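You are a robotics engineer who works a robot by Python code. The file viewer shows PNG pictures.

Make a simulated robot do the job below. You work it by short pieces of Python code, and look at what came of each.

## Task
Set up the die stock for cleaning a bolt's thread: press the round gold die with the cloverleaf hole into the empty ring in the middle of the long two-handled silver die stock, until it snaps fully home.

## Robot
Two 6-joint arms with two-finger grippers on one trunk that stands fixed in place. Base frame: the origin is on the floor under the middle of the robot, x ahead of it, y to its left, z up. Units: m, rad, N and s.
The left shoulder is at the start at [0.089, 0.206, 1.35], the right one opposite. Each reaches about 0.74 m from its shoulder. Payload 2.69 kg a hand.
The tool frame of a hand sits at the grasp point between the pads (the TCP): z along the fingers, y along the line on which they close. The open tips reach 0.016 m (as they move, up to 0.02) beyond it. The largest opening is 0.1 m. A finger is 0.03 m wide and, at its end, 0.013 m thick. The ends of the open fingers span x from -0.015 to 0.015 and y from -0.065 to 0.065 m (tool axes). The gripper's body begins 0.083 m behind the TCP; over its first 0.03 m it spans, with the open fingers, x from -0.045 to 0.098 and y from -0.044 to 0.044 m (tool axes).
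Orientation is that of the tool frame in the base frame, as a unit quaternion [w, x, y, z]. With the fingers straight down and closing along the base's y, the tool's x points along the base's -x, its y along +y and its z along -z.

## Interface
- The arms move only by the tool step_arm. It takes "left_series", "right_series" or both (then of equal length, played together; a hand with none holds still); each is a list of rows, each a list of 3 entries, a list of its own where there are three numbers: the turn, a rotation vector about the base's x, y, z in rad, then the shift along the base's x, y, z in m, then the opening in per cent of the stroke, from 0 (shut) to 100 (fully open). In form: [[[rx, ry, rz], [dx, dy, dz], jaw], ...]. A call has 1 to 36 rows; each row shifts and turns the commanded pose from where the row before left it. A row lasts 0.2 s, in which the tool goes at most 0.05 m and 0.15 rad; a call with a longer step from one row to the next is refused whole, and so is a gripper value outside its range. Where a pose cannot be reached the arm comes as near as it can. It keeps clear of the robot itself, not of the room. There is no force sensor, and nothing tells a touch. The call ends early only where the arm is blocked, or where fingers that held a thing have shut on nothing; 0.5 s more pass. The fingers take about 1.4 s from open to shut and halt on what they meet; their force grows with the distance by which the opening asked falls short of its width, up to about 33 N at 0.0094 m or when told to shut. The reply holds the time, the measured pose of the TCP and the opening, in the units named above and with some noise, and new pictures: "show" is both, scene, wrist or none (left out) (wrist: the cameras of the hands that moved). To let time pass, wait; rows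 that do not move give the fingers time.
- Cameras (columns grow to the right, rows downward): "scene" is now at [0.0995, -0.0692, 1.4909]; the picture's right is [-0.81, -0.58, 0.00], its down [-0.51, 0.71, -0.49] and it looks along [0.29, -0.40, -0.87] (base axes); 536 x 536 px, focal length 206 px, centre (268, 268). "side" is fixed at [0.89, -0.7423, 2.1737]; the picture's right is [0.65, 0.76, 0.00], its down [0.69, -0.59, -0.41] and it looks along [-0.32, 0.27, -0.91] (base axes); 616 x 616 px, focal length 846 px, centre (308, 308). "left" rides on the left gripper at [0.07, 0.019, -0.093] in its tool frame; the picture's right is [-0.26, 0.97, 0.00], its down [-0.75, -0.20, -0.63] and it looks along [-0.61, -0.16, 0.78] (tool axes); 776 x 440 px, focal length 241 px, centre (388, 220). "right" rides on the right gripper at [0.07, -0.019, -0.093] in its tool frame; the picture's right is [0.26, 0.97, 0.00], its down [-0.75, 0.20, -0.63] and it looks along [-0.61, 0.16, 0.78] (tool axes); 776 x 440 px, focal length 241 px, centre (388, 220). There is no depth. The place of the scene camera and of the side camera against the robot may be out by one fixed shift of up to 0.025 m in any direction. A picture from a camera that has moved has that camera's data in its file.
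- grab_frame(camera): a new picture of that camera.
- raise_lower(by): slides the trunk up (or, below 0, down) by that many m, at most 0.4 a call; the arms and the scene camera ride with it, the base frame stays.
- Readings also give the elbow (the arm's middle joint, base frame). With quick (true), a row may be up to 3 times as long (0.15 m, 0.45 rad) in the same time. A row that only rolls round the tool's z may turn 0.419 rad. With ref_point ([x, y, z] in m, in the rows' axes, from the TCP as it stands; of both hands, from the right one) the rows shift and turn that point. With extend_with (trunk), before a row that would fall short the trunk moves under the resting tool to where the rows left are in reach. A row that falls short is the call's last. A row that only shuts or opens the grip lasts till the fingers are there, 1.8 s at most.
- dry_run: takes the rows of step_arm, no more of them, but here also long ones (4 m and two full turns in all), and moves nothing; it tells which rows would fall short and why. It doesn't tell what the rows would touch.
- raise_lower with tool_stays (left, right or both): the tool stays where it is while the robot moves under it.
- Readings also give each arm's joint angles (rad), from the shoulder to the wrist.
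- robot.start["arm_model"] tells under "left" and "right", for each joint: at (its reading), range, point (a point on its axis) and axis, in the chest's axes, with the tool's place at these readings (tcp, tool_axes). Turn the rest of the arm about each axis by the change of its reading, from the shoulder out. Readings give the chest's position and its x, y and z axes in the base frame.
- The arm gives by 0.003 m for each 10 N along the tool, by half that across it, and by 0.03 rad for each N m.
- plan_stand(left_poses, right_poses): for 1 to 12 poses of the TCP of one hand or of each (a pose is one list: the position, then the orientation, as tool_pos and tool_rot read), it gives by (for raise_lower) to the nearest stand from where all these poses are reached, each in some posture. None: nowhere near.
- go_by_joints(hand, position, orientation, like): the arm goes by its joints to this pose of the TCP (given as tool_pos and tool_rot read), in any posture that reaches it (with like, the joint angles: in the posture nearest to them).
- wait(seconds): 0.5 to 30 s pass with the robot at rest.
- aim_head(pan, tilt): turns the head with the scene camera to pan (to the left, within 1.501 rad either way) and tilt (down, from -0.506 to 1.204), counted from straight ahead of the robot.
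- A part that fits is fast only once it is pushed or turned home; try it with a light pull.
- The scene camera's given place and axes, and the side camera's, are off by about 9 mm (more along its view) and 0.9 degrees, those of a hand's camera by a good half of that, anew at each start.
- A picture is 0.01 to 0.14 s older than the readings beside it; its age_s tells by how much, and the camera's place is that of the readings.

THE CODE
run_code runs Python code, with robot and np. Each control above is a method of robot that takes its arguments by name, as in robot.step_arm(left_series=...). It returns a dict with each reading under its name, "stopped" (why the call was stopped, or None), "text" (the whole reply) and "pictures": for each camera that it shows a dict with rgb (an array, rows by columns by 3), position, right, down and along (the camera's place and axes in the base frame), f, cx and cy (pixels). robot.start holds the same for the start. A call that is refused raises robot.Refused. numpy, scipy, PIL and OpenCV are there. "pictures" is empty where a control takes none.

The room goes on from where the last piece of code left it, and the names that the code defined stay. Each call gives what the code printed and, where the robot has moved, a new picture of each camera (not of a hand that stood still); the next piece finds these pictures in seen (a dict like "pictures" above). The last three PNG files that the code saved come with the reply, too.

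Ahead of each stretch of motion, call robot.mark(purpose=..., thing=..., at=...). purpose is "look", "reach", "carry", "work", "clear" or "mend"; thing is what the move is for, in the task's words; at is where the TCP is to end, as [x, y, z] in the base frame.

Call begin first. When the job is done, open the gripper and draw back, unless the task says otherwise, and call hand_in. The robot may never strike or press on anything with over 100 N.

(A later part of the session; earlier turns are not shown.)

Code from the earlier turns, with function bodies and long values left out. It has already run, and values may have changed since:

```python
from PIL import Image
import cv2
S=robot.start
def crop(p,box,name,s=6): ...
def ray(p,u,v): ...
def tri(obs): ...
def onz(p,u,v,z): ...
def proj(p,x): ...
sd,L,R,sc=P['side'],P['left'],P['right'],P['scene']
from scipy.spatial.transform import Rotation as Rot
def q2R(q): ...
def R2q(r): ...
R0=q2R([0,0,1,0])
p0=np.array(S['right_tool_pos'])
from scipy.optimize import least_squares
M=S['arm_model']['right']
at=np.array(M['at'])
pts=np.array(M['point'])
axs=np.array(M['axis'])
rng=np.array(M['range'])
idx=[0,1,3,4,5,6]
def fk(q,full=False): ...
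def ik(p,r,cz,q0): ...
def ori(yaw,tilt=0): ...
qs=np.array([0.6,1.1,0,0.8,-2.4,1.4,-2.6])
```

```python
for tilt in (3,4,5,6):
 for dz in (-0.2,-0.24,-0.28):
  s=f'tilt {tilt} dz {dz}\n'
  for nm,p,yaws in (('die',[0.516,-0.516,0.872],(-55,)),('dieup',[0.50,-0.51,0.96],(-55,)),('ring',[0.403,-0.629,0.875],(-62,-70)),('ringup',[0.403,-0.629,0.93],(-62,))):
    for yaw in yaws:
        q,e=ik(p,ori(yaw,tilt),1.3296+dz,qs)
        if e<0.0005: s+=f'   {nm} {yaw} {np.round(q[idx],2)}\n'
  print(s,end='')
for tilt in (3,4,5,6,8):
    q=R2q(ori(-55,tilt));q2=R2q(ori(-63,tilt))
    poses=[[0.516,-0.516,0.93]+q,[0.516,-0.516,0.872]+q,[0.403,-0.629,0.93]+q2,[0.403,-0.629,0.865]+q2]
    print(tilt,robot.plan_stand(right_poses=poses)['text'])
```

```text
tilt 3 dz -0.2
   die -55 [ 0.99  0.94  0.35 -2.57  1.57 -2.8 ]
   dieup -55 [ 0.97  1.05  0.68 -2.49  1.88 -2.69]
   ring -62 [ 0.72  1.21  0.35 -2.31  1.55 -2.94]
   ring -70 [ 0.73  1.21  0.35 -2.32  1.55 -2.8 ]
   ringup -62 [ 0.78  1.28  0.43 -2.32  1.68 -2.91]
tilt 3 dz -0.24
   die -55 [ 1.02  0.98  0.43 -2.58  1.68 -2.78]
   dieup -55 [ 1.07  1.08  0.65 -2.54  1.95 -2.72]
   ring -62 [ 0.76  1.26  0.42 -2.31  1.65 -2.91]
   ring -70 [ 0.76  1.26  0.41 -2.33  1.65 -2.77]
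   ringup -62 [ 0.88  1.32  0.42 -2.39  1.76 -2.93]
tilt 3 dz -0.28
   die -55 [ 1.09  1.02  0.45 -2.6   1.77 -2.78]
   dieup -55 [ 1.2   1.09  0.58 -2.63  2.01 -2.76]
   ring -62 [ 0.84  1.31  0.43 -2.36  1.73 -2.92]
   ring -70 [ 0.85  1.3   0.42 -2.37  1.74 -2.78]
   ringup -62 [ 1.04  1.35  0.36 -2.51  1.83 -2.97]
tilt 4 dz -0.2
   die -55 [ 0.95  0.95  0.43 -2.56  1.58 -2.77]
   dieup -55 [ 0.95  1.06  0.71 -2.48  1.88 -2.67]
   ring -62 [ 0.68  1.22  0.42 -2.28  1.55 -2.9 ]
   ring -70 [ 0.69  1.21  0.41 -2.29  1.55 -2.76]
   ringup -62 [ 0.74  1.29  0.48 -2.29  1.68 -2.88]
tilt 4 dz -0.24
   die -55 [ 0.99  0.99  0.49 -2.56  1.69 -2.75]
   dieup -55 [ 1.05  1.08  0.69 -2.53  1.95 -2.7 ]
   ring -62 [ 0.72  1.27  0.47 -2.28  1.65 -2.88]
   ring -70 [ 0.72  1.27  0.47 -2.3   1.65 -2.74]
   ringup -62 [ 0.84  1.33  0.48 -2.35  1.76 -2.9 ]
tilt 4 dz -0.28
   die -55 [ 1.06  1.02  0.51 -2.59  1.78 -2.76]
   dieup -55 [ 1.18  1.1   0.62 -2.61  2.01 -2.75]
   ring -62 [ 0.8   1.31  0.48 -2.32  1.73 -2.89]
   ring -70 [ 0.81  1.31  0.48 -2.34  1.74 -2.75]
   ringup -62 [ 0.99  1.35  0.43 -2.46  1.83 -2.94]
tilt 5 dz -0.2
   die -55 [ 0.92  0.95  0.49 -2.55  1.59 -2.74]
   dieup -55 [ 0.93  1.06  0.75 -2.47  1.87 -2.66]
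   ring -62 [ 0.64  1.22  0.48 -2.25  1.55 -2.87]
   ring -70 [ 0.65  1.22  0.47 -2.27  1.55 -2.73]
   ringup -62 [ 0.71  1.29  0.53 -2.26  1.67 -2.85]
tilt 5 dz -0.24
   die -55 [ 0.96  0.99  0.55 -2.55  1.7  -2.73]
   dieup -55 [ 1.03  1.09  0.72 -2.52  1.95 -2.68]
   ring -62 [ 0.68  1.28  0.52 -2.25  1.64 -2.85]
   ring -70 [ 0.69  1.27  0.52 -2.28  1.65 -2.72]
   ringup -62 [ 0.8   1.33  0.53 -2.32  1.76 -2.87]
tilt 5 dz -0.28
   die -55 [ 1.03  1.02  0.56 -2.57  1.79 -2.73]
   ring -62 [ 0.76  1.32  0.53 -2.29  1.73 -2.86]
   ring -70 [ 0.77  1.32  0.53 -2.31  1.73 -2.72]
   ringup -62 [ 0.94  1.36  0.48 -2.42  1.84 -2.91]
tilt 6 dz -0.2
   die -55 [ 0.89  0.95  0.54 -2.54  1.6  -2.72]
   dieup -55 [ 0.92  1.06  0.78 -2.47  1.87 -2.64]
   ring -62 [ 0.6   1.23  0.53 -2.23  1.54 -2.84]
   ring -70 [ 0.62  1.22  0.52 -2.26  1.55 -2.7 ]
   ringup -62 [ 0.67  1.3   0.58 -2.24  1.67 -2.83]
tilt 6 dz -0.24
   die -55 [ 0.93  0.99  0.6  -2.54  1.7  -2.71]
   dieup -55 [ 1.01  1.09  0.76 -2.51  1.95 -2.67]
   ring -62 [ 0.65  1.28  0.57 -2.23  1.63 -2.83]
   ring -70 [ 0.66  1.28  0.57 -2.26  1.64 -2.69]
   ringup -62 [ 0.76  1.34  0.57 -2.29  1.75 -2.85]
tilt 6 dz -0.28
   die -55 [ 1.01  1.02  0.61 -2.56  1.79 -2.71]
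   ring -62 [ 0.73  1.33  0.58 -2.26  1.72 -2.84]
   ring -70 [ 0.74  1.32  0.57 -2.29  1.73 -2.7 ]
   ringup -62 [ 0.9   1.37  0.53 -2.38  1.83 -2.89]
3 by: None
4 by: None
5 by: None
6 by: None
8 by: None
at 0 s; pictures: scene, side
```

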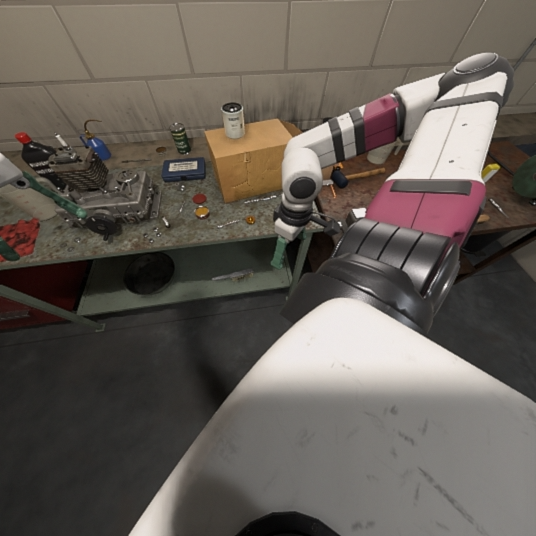

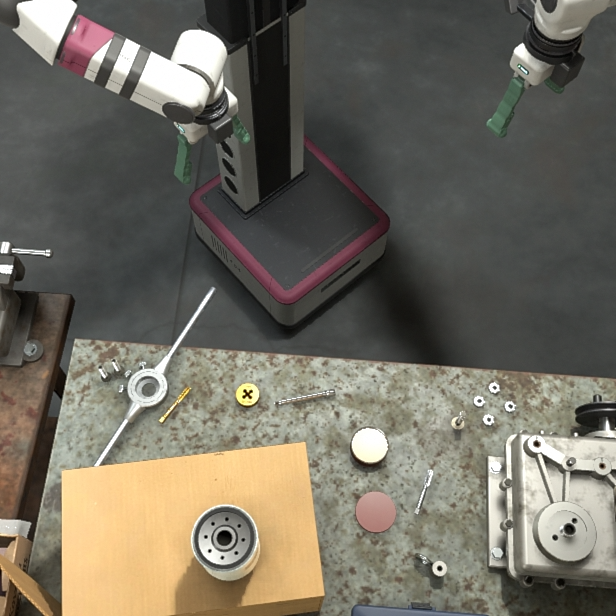

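```python
for tilt in (0,5,8,12,16,20,30):
    s=f'{tilt}: '
    for nm,p,yaw in (('die',[0.516,-0.516,0.872],-55),('ring',[0.403,-0.629,0.875],-63),('ring',[0.403,-0.629,0.875],-80)):
        s+=nm+' '+robot.plan_stand(right_poses=[p+R2q(ori(yaw,tilt))])['text']+' | '
    print(s)
def rel(pa,ra,pb,rb,j): return [list(map(float,(rb*ra.inv()).as_rotvec())),list(map(float,np.array(pb)-np.array(pa))),j]
for tilt in (0,3,5,8):
    W=[(p0,R0)]+[(np.array(p)+[0,0,0.22],ori(y,tilt)) for p,y in (([0.49,-0.50,0.94],-55),([0.516,-0.516,0.872],-55),([0.50,-0.53,0.92],-55),([0.403,-0.629,0.92],-66),([0.403,-0.629,0.87],-66))]
    print(tilt,robot.dry_run(right_series=[rel(*W[i],*W[i+1],60) for i in range(len(W)-1)])['text'])
```

```text
0: die by: None | ring by: None | ring by: None | 
5: die by: None | ring by: None | ring by: None | 
8: die by: None | ring by: None | ring by: None | 
12: die by: -0.2 | ring by: -0.2 | ring by: -0.2 | 
16: die by: -0.2 | ring by: -0.2 | ring by: -0.2 | 
20: die by: -0.2 | ring by: -0.2 | ring by: -0.2 | 
30: die by: -0.3 | ring by: -0.3 | ring by: -0.3 | 
0 every row is in reach
3 every row is in reach
5 every row is in reach
8 every row is in reach
at 0 s; pictures: scene, side
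```

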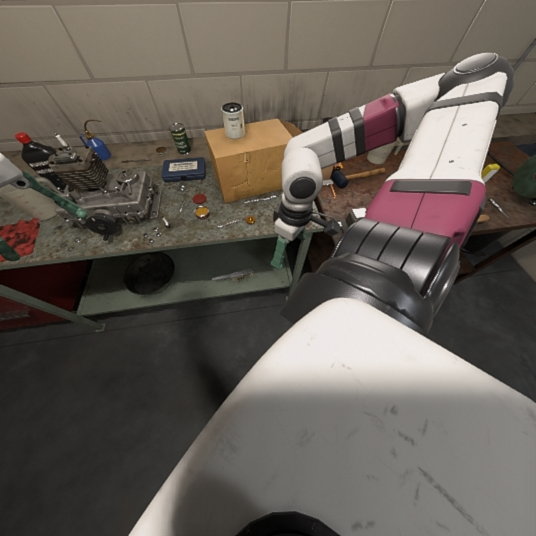

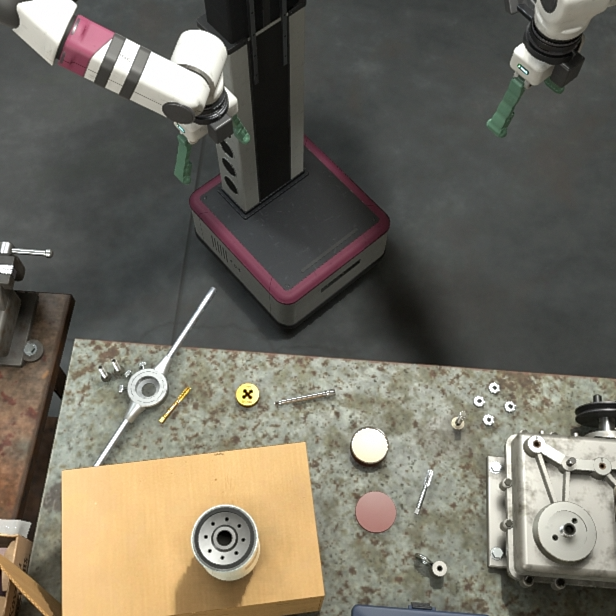

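```python
from scipy.spatial.transform import Slerp
cmd={'p':p0.copy(),'r':R0,'j':100.0}
LOG=[]
def rows_to(p,r=None,j=None,n=None,via=None,v=0.03):
    r=cmd['r'] if r is None else r; j=cmd['j'] if j is None else j
    p=np.array(p,float);rv=(r*cmd['r'].inv()).as_rotvec()
    ctrl=[cmd['p']]+[np.array(x,float) for x in (via or [])]+[p]
    def bez(t):
        c=list(ctrl)
        while len(c)>1: c=[(1-t)*a+t*b for a,b in zip(c,c[1:])]
        return c[0]
    if n is None: n=int(max(2,np.ceil(sum(np.linalg.norm(a-b) for a,b in zip(ctrl,ctrl[1:]))/v),np.ceil(np.linalg.norm(rv)/0.09)))
    t=np.linspace(0,1,n+1);s=t*t*(3-2*t)
    rows=[[list(map(float,rv*(s[i+1]-s[i]))),list(map(float,bez(s[i+1])-bez(s[i]))),float(cmd['j']+(j-cmd['j'])*min(1,t[i+1]*1.5))] for i in range(n)]
    return rows,(p,r,j)
def rep(o):
    print('stopped',o['stopped'],'t',o['clock'],'pos',o['right_tool_pos'],'cmd',cmd['p'],'rot err',(q2R(o['right_tool_rot'])*cmd['r'].inv()).as_rotvec(),'open',o['right_opening'],'q',o['right_joint angles'],'chest',o['chest position'])
def go(p,r=None,j=None,**k):
    rows,(p,r,j)=rows_to(p,r,j,**k)
    o=robot.step_arm(right_series=rows,show='wrist')
    cmd.update(p=p,r=r,j=j);LOG.append(o);rep(o);return o
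RG=ori(-68,3)
rows,_=rows_to([0.512,-0.512,1.15],RG,54)
print(robot.dry_run(right_series=rows)['text'])
robot.mark(purpose='reach',thing='round gold die',at=[0.512,-0.512,0.94])
o1=go([0.512,-0.512,1.15],RG,54)
g1=robot.grab_frame(camera='right')
print(g1.keys())
Image.fromarray(g1['pictures']['right']['rgb']).save('a.png')
if o1['stopped'] is None and np.linalg.norm(np.array(o1['right_tool_pos'])-cmd['p'])<0.01:
    o2=robot.raise_lower(by=-0.21);cmd['p']=cmd['p']+[0,0,-0.21];rep(o2)
    g2=robot.grab_frame(camera='right')
```

```text
every row is in reach
stopped None t 3.3 pos [0.512, -0.5113, 1.1494] cmd [ 0.512 -0.512  1.15 ] rot err [0.0057 0.0027 0.0019] open 0.0528 q [1.047, 1.012, 0.0, 0.532, -2.581, 1.812, -2.517] chest [-0.0003, -0.0002, 1.3296]
dict_keys(['stopped', 'text', 'taken', 'pictures'])
stopped None t 6.2 pos [0.5138, -0.5108, 0.9407] cmd [ 0.512 -0.512  0.94 ] rot err [0.0018 0.0005 0.0031] open 0.0528 q [1.047, 1.012, 0.0, 0.538, -2.58, 1.812, -2.515] chest [0.0005, -0.0006, 1.1204]
at 6 s; pictures: scene, right, left, side, a.png
```

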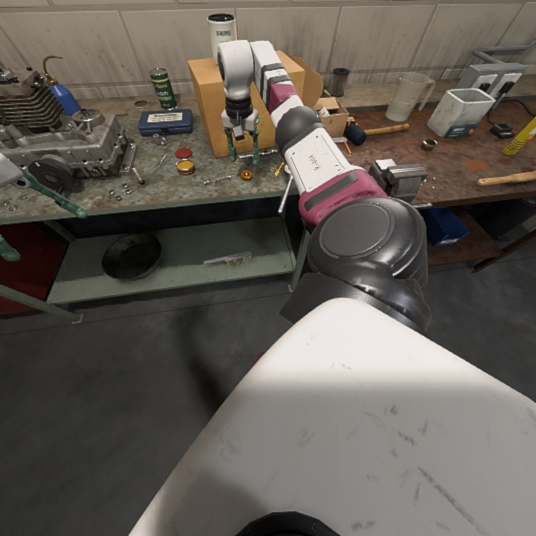

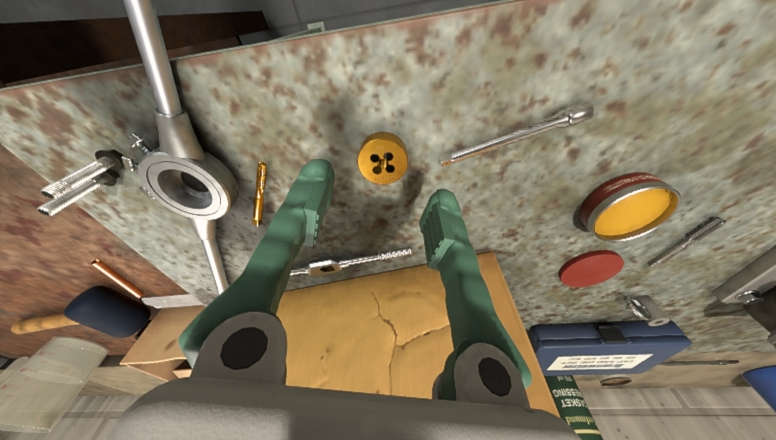

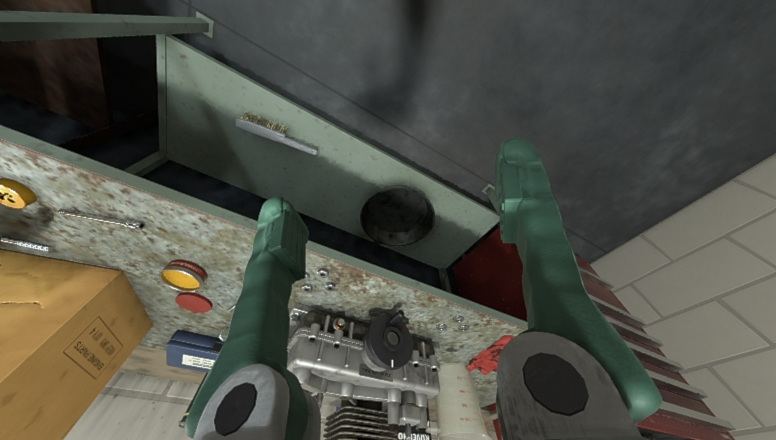

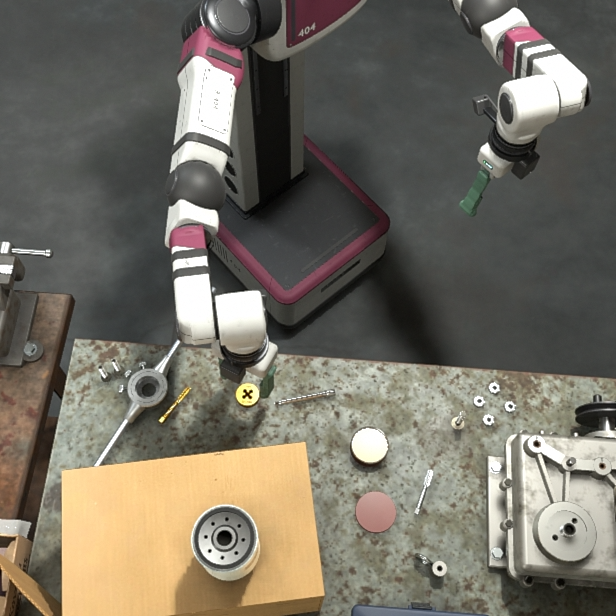

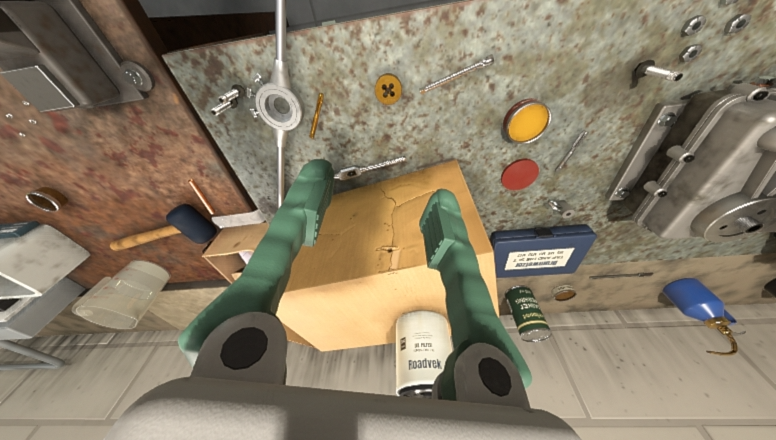

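```python
def avg(cam='right',n=6):
    ps=[robot.grab_frame(camera=cam)['pictures'][cam] for _ in range(n)]
    p=dict(ps[0])
    for k in ('position','right','down','along'): p[k]=np.mean([x[k] for x in ps],0)
    p['rgb']=np.mean([x['rgb'] for x in ps],0).round().astype(np.uint8)
    print('sd pos',np.std([x['position'] for x in ps],0),'along',np.std([x['along'] for x in ps],0))
    return p
V0=R;V1=g1['pictures']['right'];V2=avg()
print(o1['pictures']['right']['position'],V1['position'],o1['pictures']['right']['along'],V1['along'])
def ortho(p,z,x0=0.25,x1=0.85,y0=-0.85,y1=-0.25,res=0.001):
    X,Y=np.meshgrid(np.arange(x0,x1,res),np.arange(y1,y0,-res))
    uv=proj(p,np.stack([X,Y,np.full_like(X,z)],-1)).astype(np.float32)
    return cv2.remap(p['rgb'],uv[...,0],uv[...,1],cv2.INTER_CUBIC),uv
Image.fromarray(np.hstack([ortho(v,0.856)[0] for v in (V0,V1,V2)])).save('a.png')
crop(V2,(340,115,430,200),'b.png',10)
crop(V2,(110,110,260,250),'c.png',7)
```

```text
sd pos [0. 0. 0.] along [0. 0. 0.]
[ 0.468  -0.4476  1.2389] [ 0.468  -0.4476  1.2389] [ 0.392  -0.5371 -0.7469] [ 0.392  -0.5371 -0.7469]
at 6 s; pictures: a.png, b.png, c.png
```

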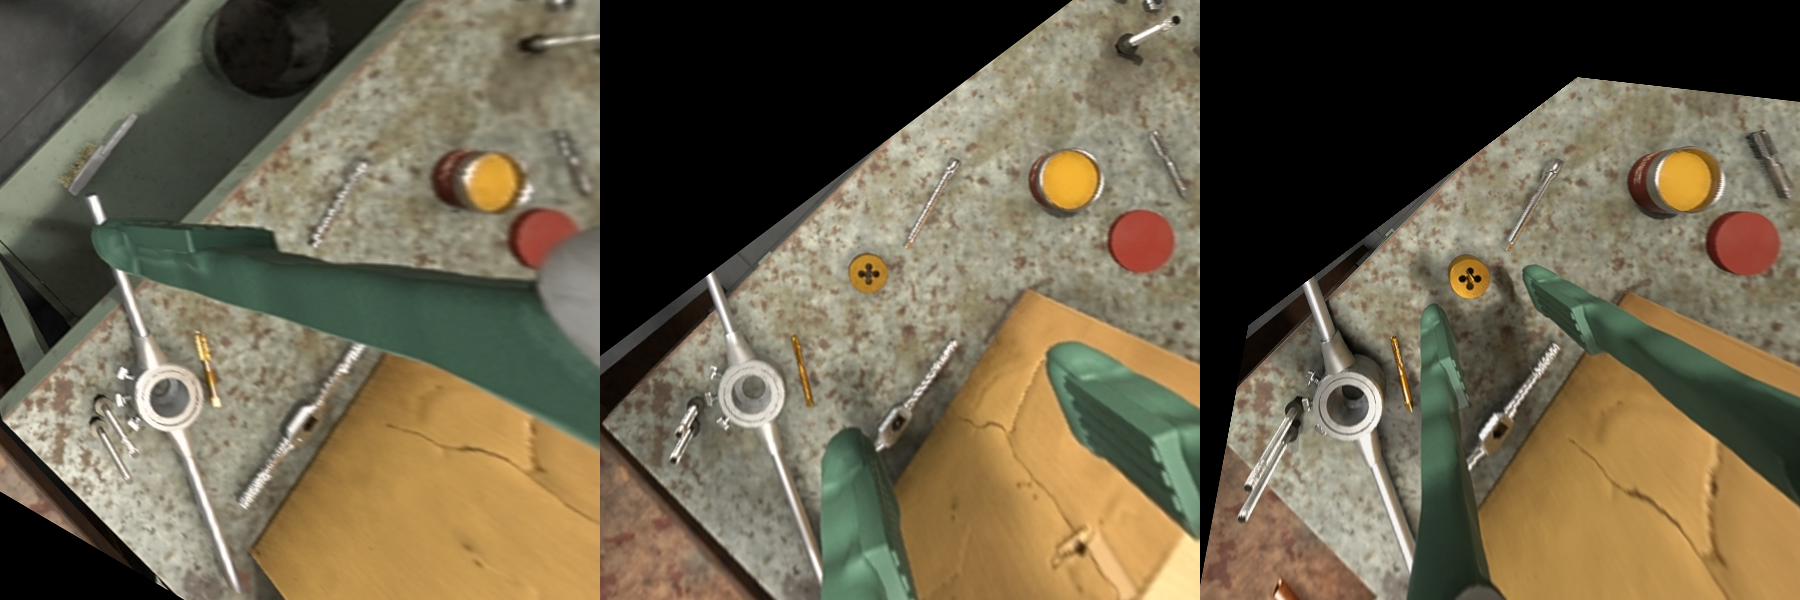

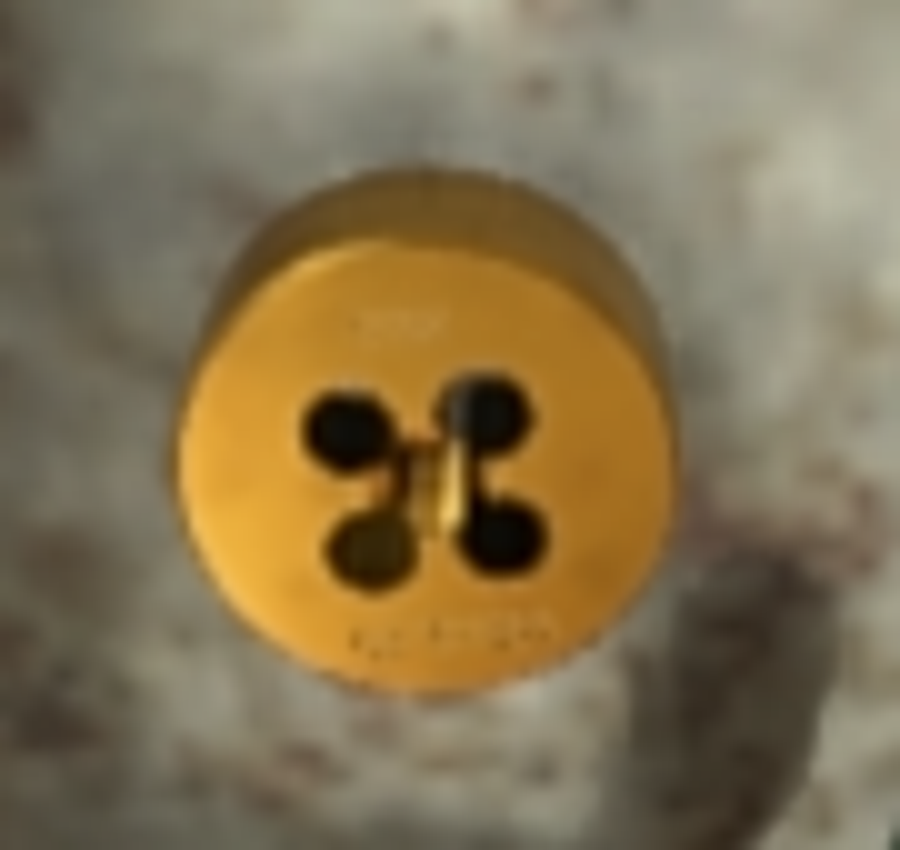

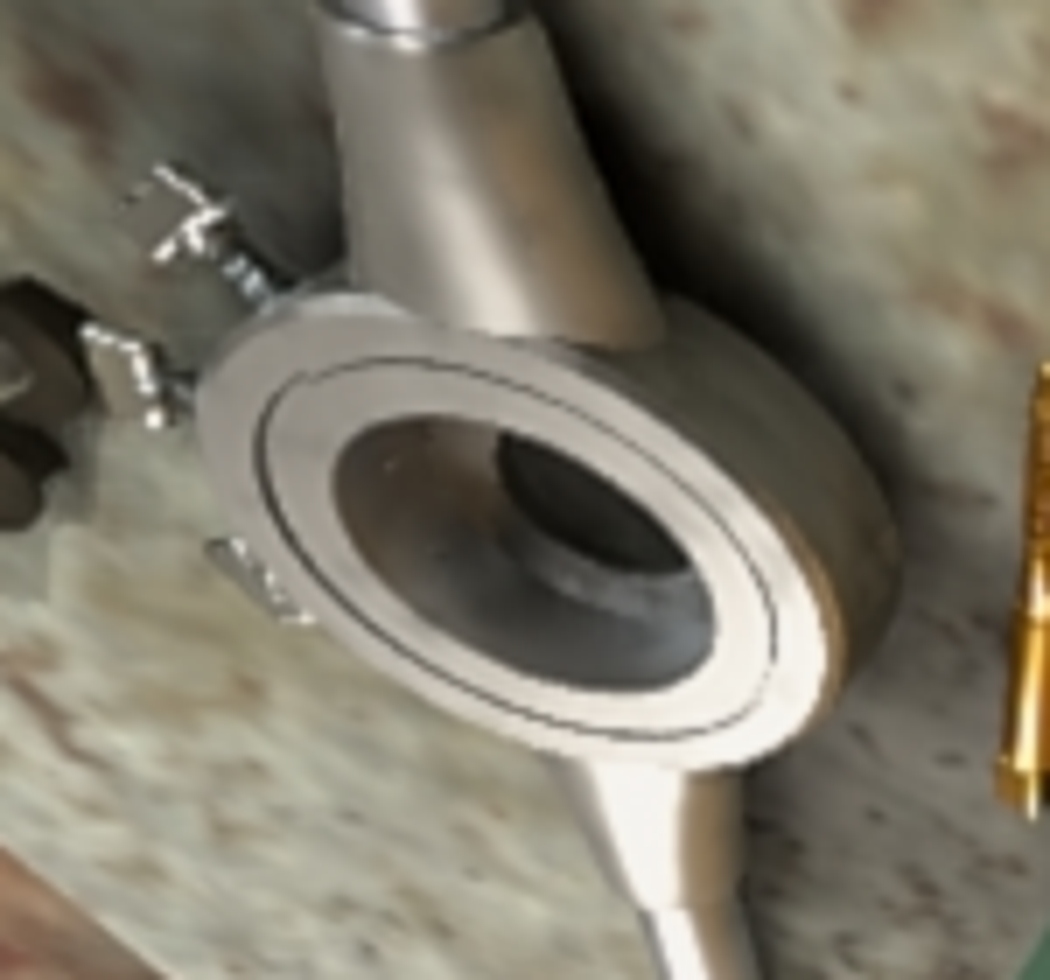

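```python
def hp(im):
    g=cv2.cvtColor(im,cv2.COLOR_RGB2GRAY).astype(np.float32)+5
    g=np.log(g);return cv2.GaussianBlur(g,(0,0),1.2)-cv2.GaussianBlur(g,(0,0),7)
def segd(p,a,b):
    a=np.array(a);b=np.array(b);t=np.clip((p-a)@(b-a)/((b-a)@(b-a)),0,1);return np.linalg.norm(p-a-t*(b-a))
def free(x,y):
    p=np.array([x,y])
    if (p-[0.675,-0.535])@np.array([-0.84,0.542])<0.02 and y<-0.52 and x<0.72: return False
    if (p-[0.255,-0.67])@np.array([0.73,-0.68])<0.025: return False
    for a,b,r in (((.518,-.524),(.519,-.525),.04),((.41,-.64),(.40,-.65),.058),((.34,-.44),(.49,-.84),.027),((.445,-.585),(.46,-.655),.02),((.56,-.495),(.605,-.41),.02),((.49,-.75),(.61,-.59),.025),((.70,-.43),(.75,-.43),.055),((.79,-.49),(.791,-.49),.055),((.35,-.66),(.29,-.77),.035),((.35,-.66),(.38,-.73),.035)):
        if segd(p,a,b)<r: return False
    return True
def match(pa,pb,z=0.856,h=13,sr=9,step=14,thr=0.75):
    A,ua=ortho(pa,z);B,ub=ortho(pb,z);a=hp(A);b=hp(B);out=[]
    def bad(I):
        I=I.astype(int);m=((I[...,1]-I[...,0]>18)|(I.sum(-1)<20)).astype(np.uint8)
        return cv2.dilate(m,np.ones((2*h+7,2*h+7),np.uint8))
    ba,bb=bad(A),bad(B)
    for i in range(30,570,step):
        for j in range(30,570,step):
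            x=0.25+j*.001;y=-0.25-i*.001
            if ba[i,j] or bb[i,j] or not free(x,y): continue
            c=cv2.matchTemplate(b[i-h-sr:i+h+sr+1,j-h-sr:j+h+sr+1],a[i-h:i+h+1,j-h:j+h+1],cv2.TM_CCOEFF_NORMED)
            k,l=np.unravel_index(c.argmax(),c.shape)
            if c.max()<thr or min(k,l)==0 or max(k,l)==2*sr: continue
            dk=0.5*(c[k-1,l]-c[k+1,l])/(c[k-1,l]-2*c[k,l]+c[k+1,l]);dl=0.5*(c[k,l-1]-c[k,l+1])/(c[k,l-1]-2*c[k,l]+c[k,l+1])
            out.append(np.r_[proj(pa,[x,y,z]),proj(pb,[x+(l+dl-sr)*.001,y-(k+dk-sr)*.001,z])])
    return np.array(out)
def adj(p,m,e=np.zeros(6)):
    C=np.stack([p['right'],p['down'],p['along']],1)
    C=Rot.from_matrix(C).as_matrix()
    q=dict(p);q['position']=p['position']+C@m[:3]+e[:3]
    C2=Rot.from_rotvec(e[3:]).as_matrix()@C@Rot.from_rotvec(m[3:6]).as_matrix()
    q['right'],q['down'],q['along']=C2.T
    q['f']=p['f']*(1+m[6])
    return q
def onzv(p,uv,z):
    d=p['along']+np.outer((uv[:,0]-p['cx'])/p['f'],p['right'])+np.outer((uv[:,1]-p['cy'])/p['f'],p['down'])
    return p['position']+d*((z-p['position'][2])/d[:,2])[:,None]
def bundle(VS,MT,fs=0.003):
    n=len(VS)
    def f(x):
        m=x[:7];z=x[7];E=x[8:].reshape(n,6)
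        W=[adj(v,m,e) for v,e in zip(VS,E)]
        r=[m[:3]/0.003,m[3:6]/0.006,m[6:]/fs,(E[:,:3]/0.0005).ravel(),(E[:,3:]/0.0015).ravel()]
        for (a,b),mt in MT.items():
            if len(mt)==0: continue
            d=(onzv(W[a],mt[:,:2],z)-onzv(W[b],mt[:,2:],z))[:,:2].ravel()/0.0005
            r.append(d/(1+d*d/4)**.25)
        return np.concatenate(r)
    s=least_squares(f,np.r_[np.zeros(7),0.856,np.zeros(6*n)],x_scale=0.001)
    sdv=np.sqrt(np.diag(np.linalg.inv(s.jac.T@s.jac)))
    print('mount',s.x[:7],'z',s.x[7],'\nsd',sdv[:8],'\nE',s.x[8:].reshape(n,6),'rms mm',0.5*np.sqrt(np.mean(s.fun[7+6*n:]**2)))
    return s.x[:7],s.x[7],[adj(v,s.x[:7],e) for v,e in zip(VS,s.x[8:].reshape(n,6))]
VS=[V0,V1,V2]
MT={(a,b):match(VS[a],VS[b]) for a,b in ((0,1),(0,2),(1,2))}
print({k:len(v) for k,v in MT.items()})
mnt,zb,W=bundle(VS,MT)
```

```text
{(0, 1): 185, (0, 2): 99, (1, 2): 189}
mount [ 0.0035 -0.0022 -0.0018  0.0003 -0.0057 -0.0016  0.0013] z 0.8545926750332755 
sd [0.001  0.0023 0.0025 0.0012 0.0035 0.004  0.0014 0.0032] 
E [[-0.0001 -0.      0.      0.001   0.0013 -0.0004]
 [ 0.0001 -0.0004 -0.0007 -0.0011  0.      0.0005]
 [ 0.      0.0004  0.0006 -0.0007  0.0007 -0.0003]] rms mm 0.41470105514254946
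at 6 s; pictures: none, as the robot has not moved
```

```python
from scipy.ndimage import map_coordinates,gaussian_filter
def circ(c,r,a): return np.stack([c[0]+r*np.cos(a),c[1]+r*np.sin(a),np.full_like(a,c[2])],-1)
def edges(p,c,r,angs=None,w=0.002,feat=None,sign=0):
    a=np.radians(np.arange(0,360,5.) if angs is None else np.array(angs,float))
    I=p['rgb'].astype(float);F=I.mean(-1) if feat is None else feat(I)
    F=gaussian_filter(F,0.5)
    rs=np.linspace(r-w,r+w,41)
    uv=np.stack([proj(p,circ(c,x,a)) for x in rs],1)
    val=map_coordinates(F,[uv[...,1],uv[...,0]],order=3)
    g=np.gradient(val,axis=1);g=np.abs(g) if sign==0 else g*sign
    k=g.argmax(1);ok=(k>1)&(k<39)
    return uv[np.arange(len(a)),k][ok]
def fitc(obs,c,r,fixz=None,fixr=None):
    def f(x):
        z=x[2] if fixz is None else fixz; rr=x[3] if fixr is None else fixr
        return np.concatenate([np.linalg.norm(onzv(p,uv,z)[:,:2]-x[:2],axis=1)-rr for p,uv in obs])*1000
    s=least_squares(f,np.r_[c,r],loss='soft_l1',f_scale=0.2,x_scale=0.001)
    x=s.x.copy()
    if fixz is not None:x[2]=fixz
    if fixr is not None:x[3]=fixr
    return x[:3],x[3],np.median(np.abs(s.fun))
def over(p,curves,box,name,s=8):
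    im=np.array(Image.fromarray(p['rgb']).crop(box).resize(((box[2]-box[0])*s,(box[3]-box[1])*s),Image.BICUBIC))
    for X,col in curves:
        uv=proj(p,X) if np.shape(X)[-1]==3 else X
        for u,v in (np.atleast_2d(uv)+0.5-box[:2])*s: cv2.circle(im,(int(u),int(v)),2,col,-1)
    if name: Image.fromarray(im).save(name)
    return im
AA=np.radians(np.arange(0,360,6.))
gold=lambda I:I[...,0]-I[...,2]
c=tri([(W[1],388,89),(W[2],382,162.5)])[0];r=0.019
for _ in range(3):
    c,r,e=fitc([(p,edges(p,c,r,feat=gold,sign=-1)) for p in W[1:]],c,r)
die=c;rd=r;print('die top',c,r,e)
c=tri([(W[1],278,109),(W[2],184.5,188.5),(W[0],159.5,171)])[0];r=0.0195
for _ in range(3):
    c,r,e=fitc([(p,edges(p,c,r,sign=1)) for p in W],c,r)
ring=c;rr=r;print('ring top',c,r,e)
over(W[2],[(circ(die,rd,AA),(255,0,0)),(circ([die[0],die[1],zb],rd,AA),(0,0,255))],(340,115,430,200),'a.png',10)
over(W[2],[(circ(ring,rr,AA),(255,0,0)),(circ(ring,0.0325,AA),(255,0,0)),(circ(ring-[0,0,.014],rr,AA),(0,255,0)),(circ([ring[0],ring[1],zb],.0325,AA),(0,0,255))],(130,140,250,230),'b.png',9)
def intool(p,o):
    A=q2R(o['right_tool_rot']).as_matrix();q=dict(p)
    q['position']=A.T@(p['position']-np.array(o['right_tool_pos']))
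    for k in ('right','down','along'): q[k]=A.T@p[k]
    return q
for v,o in ((V0,S),(V1,o1),(V2,o2)):
    t=intool(v,o);print(t['position'],t['right'],t['along'])
T0=adj(intool(V0,S),mnt);print(T0['position'])
cv=[]
for sy in (-1,1):
    for y in (0.05,0.065): cv.append((np.array([[x,sy*y,0.016] for x in np.linspace(-.015,.015,7)]),(255,0,0)))
over(T0,cv,(220,130,540,300),'c.png',4)
```

```text
die top [ 0.5157 -0.5184  0.8689] 0.018449094418788146 0.10019050939631853
ring top [ 0.4031 -0.6335  0.8721] 0.019283150570149742 0.19678975055381284
[ 0.0688 -0.0182 -0.0938] [ 0.2587  0.966  -0.0009] [-0.6075  0.1634  0.7773]
[ 0.0714 -0.0168 -0.0929] [0.2576 0.9663 0.0017] [-0.6101  0.1613  0.7758]
[ 0.0704 -0.019  -0.0924] [0.257  0.9664 0.0003] [-0.61    0.162   0.7757]
[ 0.0724 -0.0155 -0.0939]
at 6 s; pictures: a.png, b.png, c.png
```

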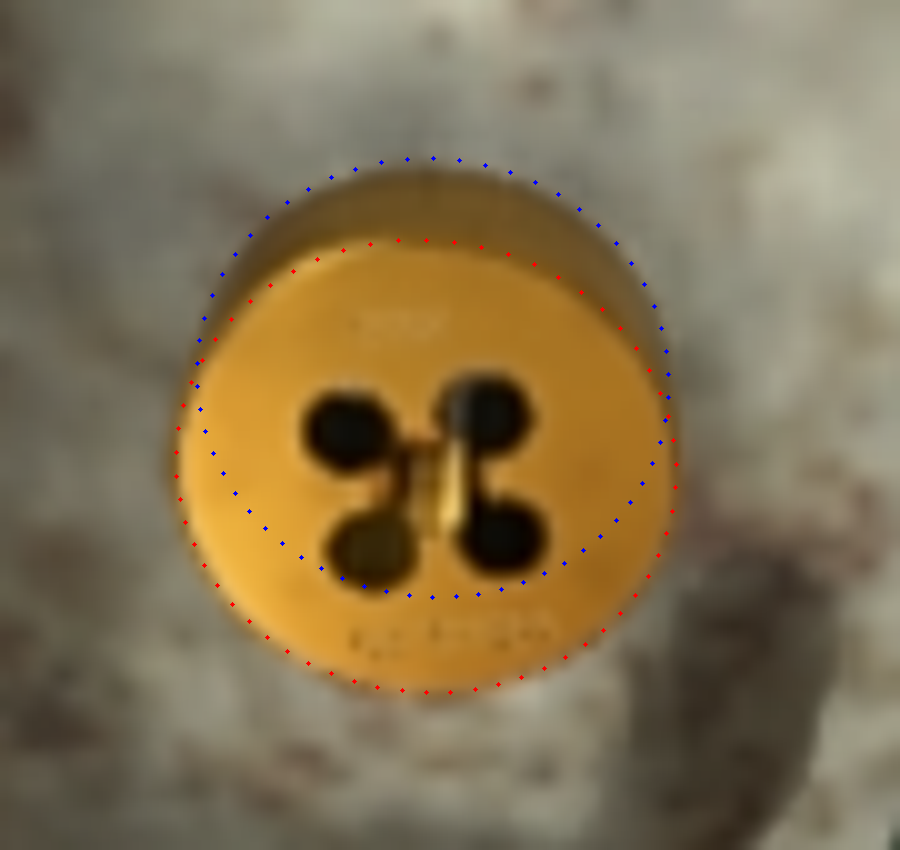

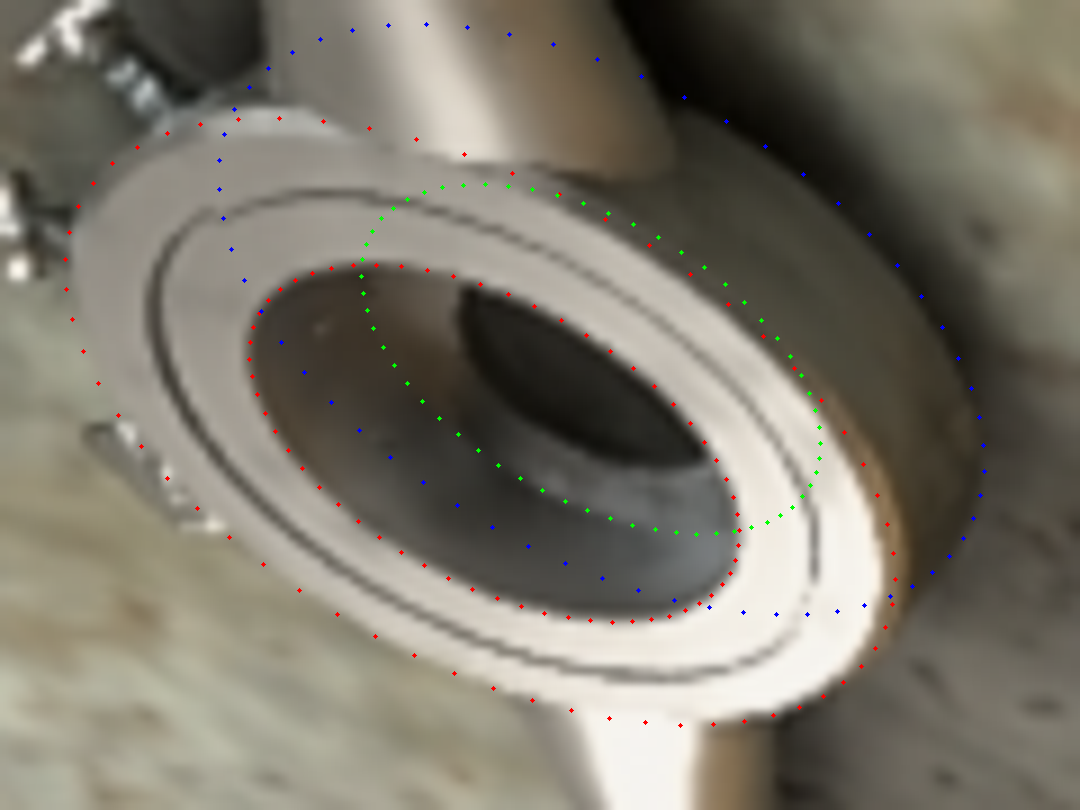

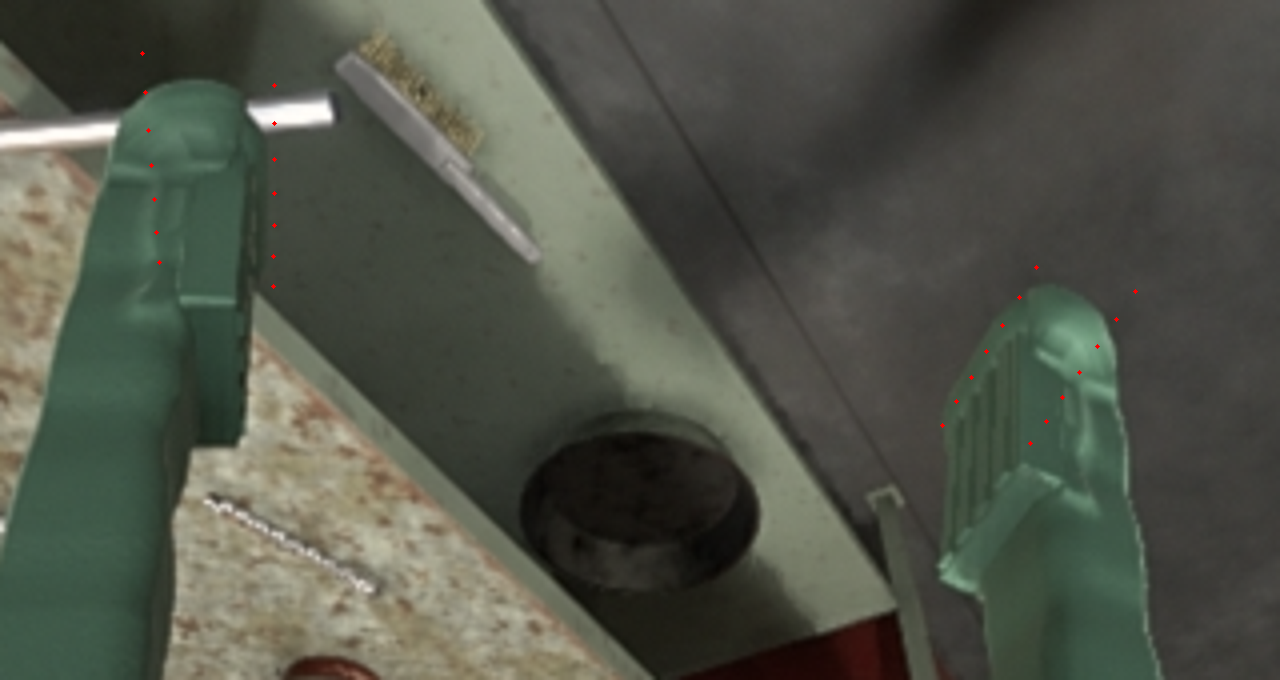

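```python
Tn=dict(V0);Tn['position']=np.array([0.07,-0.01876,-0.093])
Tn['right']=np.array([0.2588,0.9659,0]);Tn['along']=np.array([-0.6092,0.1632,0.776]);Tn['down']=np.cross(Tn['along'],Tn['right'])
def prof(rgb,m,x=0.014):
    T=adj(Tn,m);res=0.000125
    Y,Z=np.meshgrid(np.arange(-0.08,0.08,res),np.arange(-0.09,0.03,res))
    uv=proj(T,np.stack([np.full_like(Y,x),Y,Z],-1)).astype(np.float32)
    im=cv2.remap(rgb,uv[...,0],uv[...,1],cv2.INTER_CUBIC)
    im=(255*(im/255.)**0.7).astype(np.uint8)
    for y in range(-80,80,10):
        u=int((y+80)*8);im[::3,u]=(255,0,0);cv2.putText(im,str(y),(u+2,14),0,0.45,(255,255,0))
    for z in range(-90,30,10):
        v=int((z+90)*8);im[v,::3]=(255,0,0);cv2.putText(im,str(z),(2,v-2),0,0.45,(255,255,0))
    return im
Image.fromarray(prof(V0['rgb'],mnt)).save('a.png');Image.fromarray(prof(V2['rgb'],mnt)).save('b.png')
```

```text
at 6 s; pictures: a.png, b.png
```

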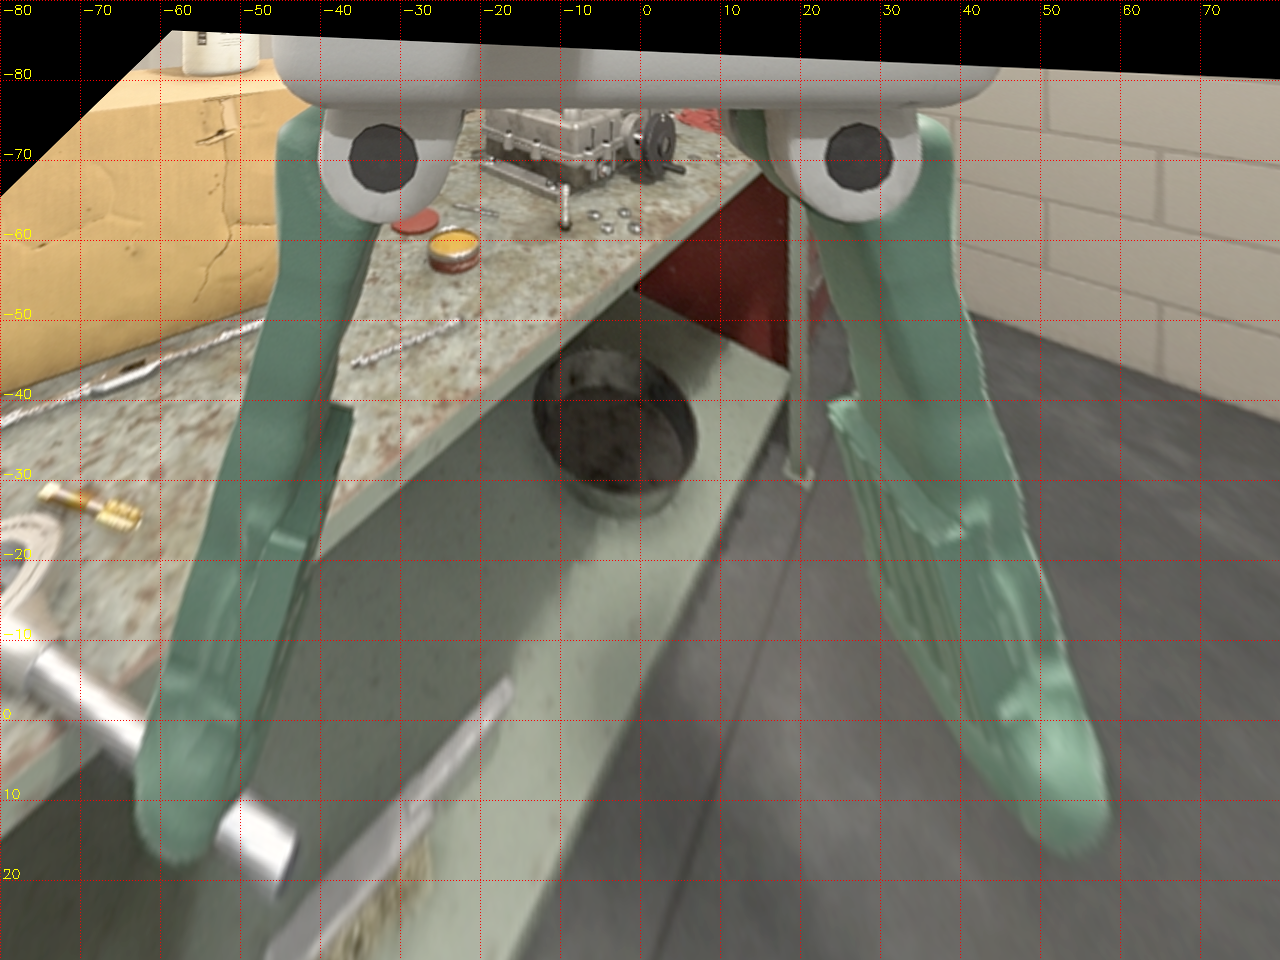

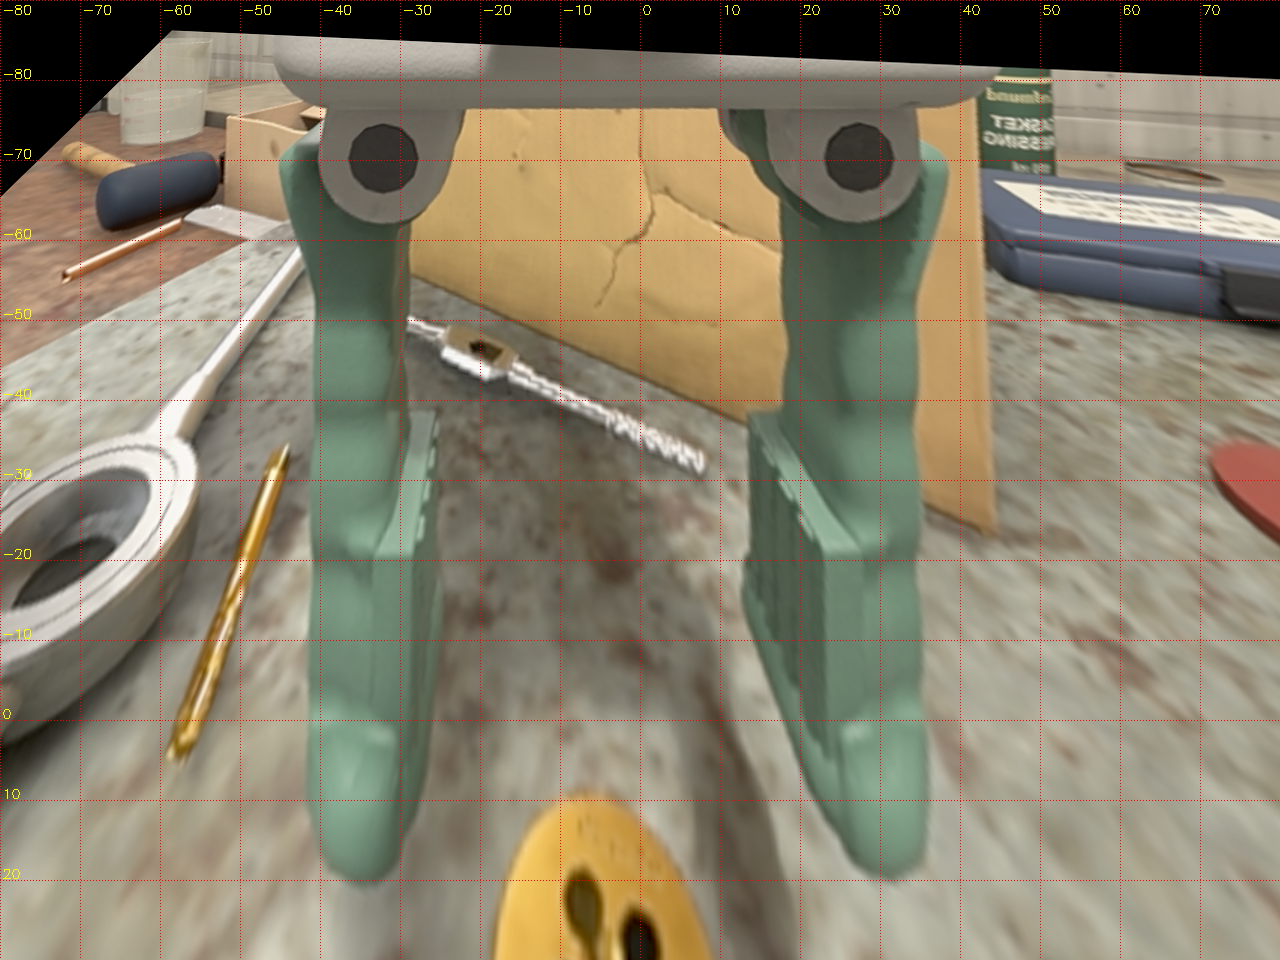

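```python
Tm=adj(Tn,mnt)
def pp(y,z): return proj(Tm,[0.014,y/1000,z/1000])
def onx(T,uv,x):
    o,d=ray(T,*uv);return o+d*(x-o[0])/d[0]
SYM=[(pp(-32.1,-70.2),pp(27.4,-70.3),0.014),(pp(-58,17.8),pp(53.5,17.0),0.0125),(pp(-35,20.3),pp(30.8,20.0),0.0125),(pp(-41.6,-22),pp(37.8,-22.4),0.0105),(pp(-28.6,-21),pp(22.6,-21),0.0105)]
def bundle(VS,MT,fs=0.002):
    n=len(VS)
    def f(x):
        m=x[:7];z=x[7];E=x[8:].reshape(n,6)
        W=[adj(v,m,e) for v,e in zip(VS,E)]
        T=adj(Tn,m)
        r=[m[:3]/0.0035,m[3:6]/0.006,m[6:]/fs,(E[:,:3]/0.0006).ravel(),(E[:,3:]/0.0015).ravel()]
        for a,b,xx in SYM:
            A,B=onx(T,a,xx),onx(T,b,xx);r.append(np.array([(A[1]+B[1])/2/0.0006,(A[2]-B[2])/0.0006]))
        r.append(np.array([(onx(T,SYM[1][0],0.0135)[2]-0.016)/0.003,(onx(T,SYM[2][0],0.0135)[2]-0.0195)/0.003]))
        for (a,b),mt in MT.items():
            if len(mt)==0: continue
            d=(onzv(W[a],mt[:,:2],z)-onzv(W[b],mt[:,2:],z))[:,:2].ravel()/0.0007
            r.append(d/(1+d*d/2)**.25)
        return np.concatenate(r)
    s=least_squares(f,np.r_[np.zeros(7),0.856,np.zeros(6*n)],x_scale=0.001)
    sdv=np.sqrt(np.diag(np.linalg.inv(s.jac.T@s.jac)))
    print('mount',s.x[:7],'z',s.x[7],'cam in tool',adj(Tn,s.x[:7])['position'],'\nsd',sdv[:8],'\nE',s.x[8:].reshape(n,6),'\nsym',s.fun[7+6*n:19+6*n])
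    return s.x[:7],s.x[7],[adj(v,s.x[:7],e) for v,e in zip(VS,s.x[8:].reshape(n,6))]
mnt,zb,W=bundle(VS,MT)
c,r=die,rd
for _ in range(4): c,r,e=fitc([(p,edges(p,c,r,w=0.003,feat=gold,sign=-1)) for p in W[1:]],c,r)
die=c;rd=r;print('die top',c,r,e)
c,r=ring,rr
for _ in range(4): c,r,e=fitc([(p,edges(p,c,r,w=0.003,sign=1)) for p in W],c,r)
ring=c;rr=r;print('ring top',c,r,e)
print('rod end in tool xy',RG.inv().apply(onz(W[2],442,163,zb+0.003)-die))
L2=seen['left']
print('left cam z',tri([(L,241,203),(L2,180,277)]),tri([(L,222,160),(L2,143,226)]),'right cam',tri([(W[1],492,61),(W[2],592,112)]))
```

```text
mount [ 0.005  -0.0007 -0.0041  0.0005 -0.0037 -0.0036  0.0006] z 0.8560933368811287 cam in tool [ 0.0743 -0.0148 -0.0957] 
sd [0.0003 0.0012 0.0019 0.0012 0.0018 0.0015 0.0014 0.0022] 
E [[ 0.     -0.0002  0.      0.0009  0.0011 -0.0004]
 [-0.     -0.0004 -0.0003 -0.0008 -0.0002  0.0003]
 [-0.      0.0006  0.0002 -0.0005  0.0007 -0.0004]] 
sym [-1.0023  0.0868 -0.0206  0.4101  0.071  -0.0714  1.2506  0.2696 -0.7957
 -0.2926  0.417   0.141 ]
die top [ 0.5169 -0.5169  0.8705] 0.01852353924135198 0.14553192111280316
ring top [ 0.4041 -0.6328  0.8736] 0.019350436656160833 0.15167755547375664
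rod end in tool xy [0.007  0.0468 0.0111]
left cam z (array([ 0.6972, -0.4128,  0.8824]), [0.0008, 0.0008]) (array([ 0.5995, -0.3924,  0.8713]), [0.0, 0.0]) right cam (array([ 0.6046, -0.4074,  0.8667]), [0.0011, 0.0011])
at 6 s; pictures: none, as the robot has not moved
```

```python
off=RG.apply([0,0,0.013])
pg=np.array([die[0]-off[0]-0.001,die[1]-off[1]-0.001,zb+0.0255])
robot.mark(purpose='reach',thing='round gold die',at=list(map(float,pg)))
o3=go(pg,n=5)
V3=avg();L3=avg('left');C3=avg('scene')
crop(V3,(290,130,480,280),'a.png',6)
crop(L3,(0,150,90,240),'b.png',10)
crop(C3,(220,150,275,200),'c.png',16)
```

```text
stopped None t 7.7 pos [0.5164, -0.5164, 0.881] cmd [ 0.5157 -0.5173  0.8816] rot err [0.003  0.0021 0.0003] open 0.0528 q [1.018, 0.958, 0.0, 0.372, -2.595, 1.623, -2.566] chest [0.0007, -0.0007, 1.1205]
sd pos [0. 0. 0.] along [0. 0. 0.]
sd pos [0. 0. 0.] along [0. 0. 0.]
sd pos [0. 0. 0.] along [0. 0. 0.]
at 8 s; pictures: scene, right, side, a.png, b.png, c.png
```

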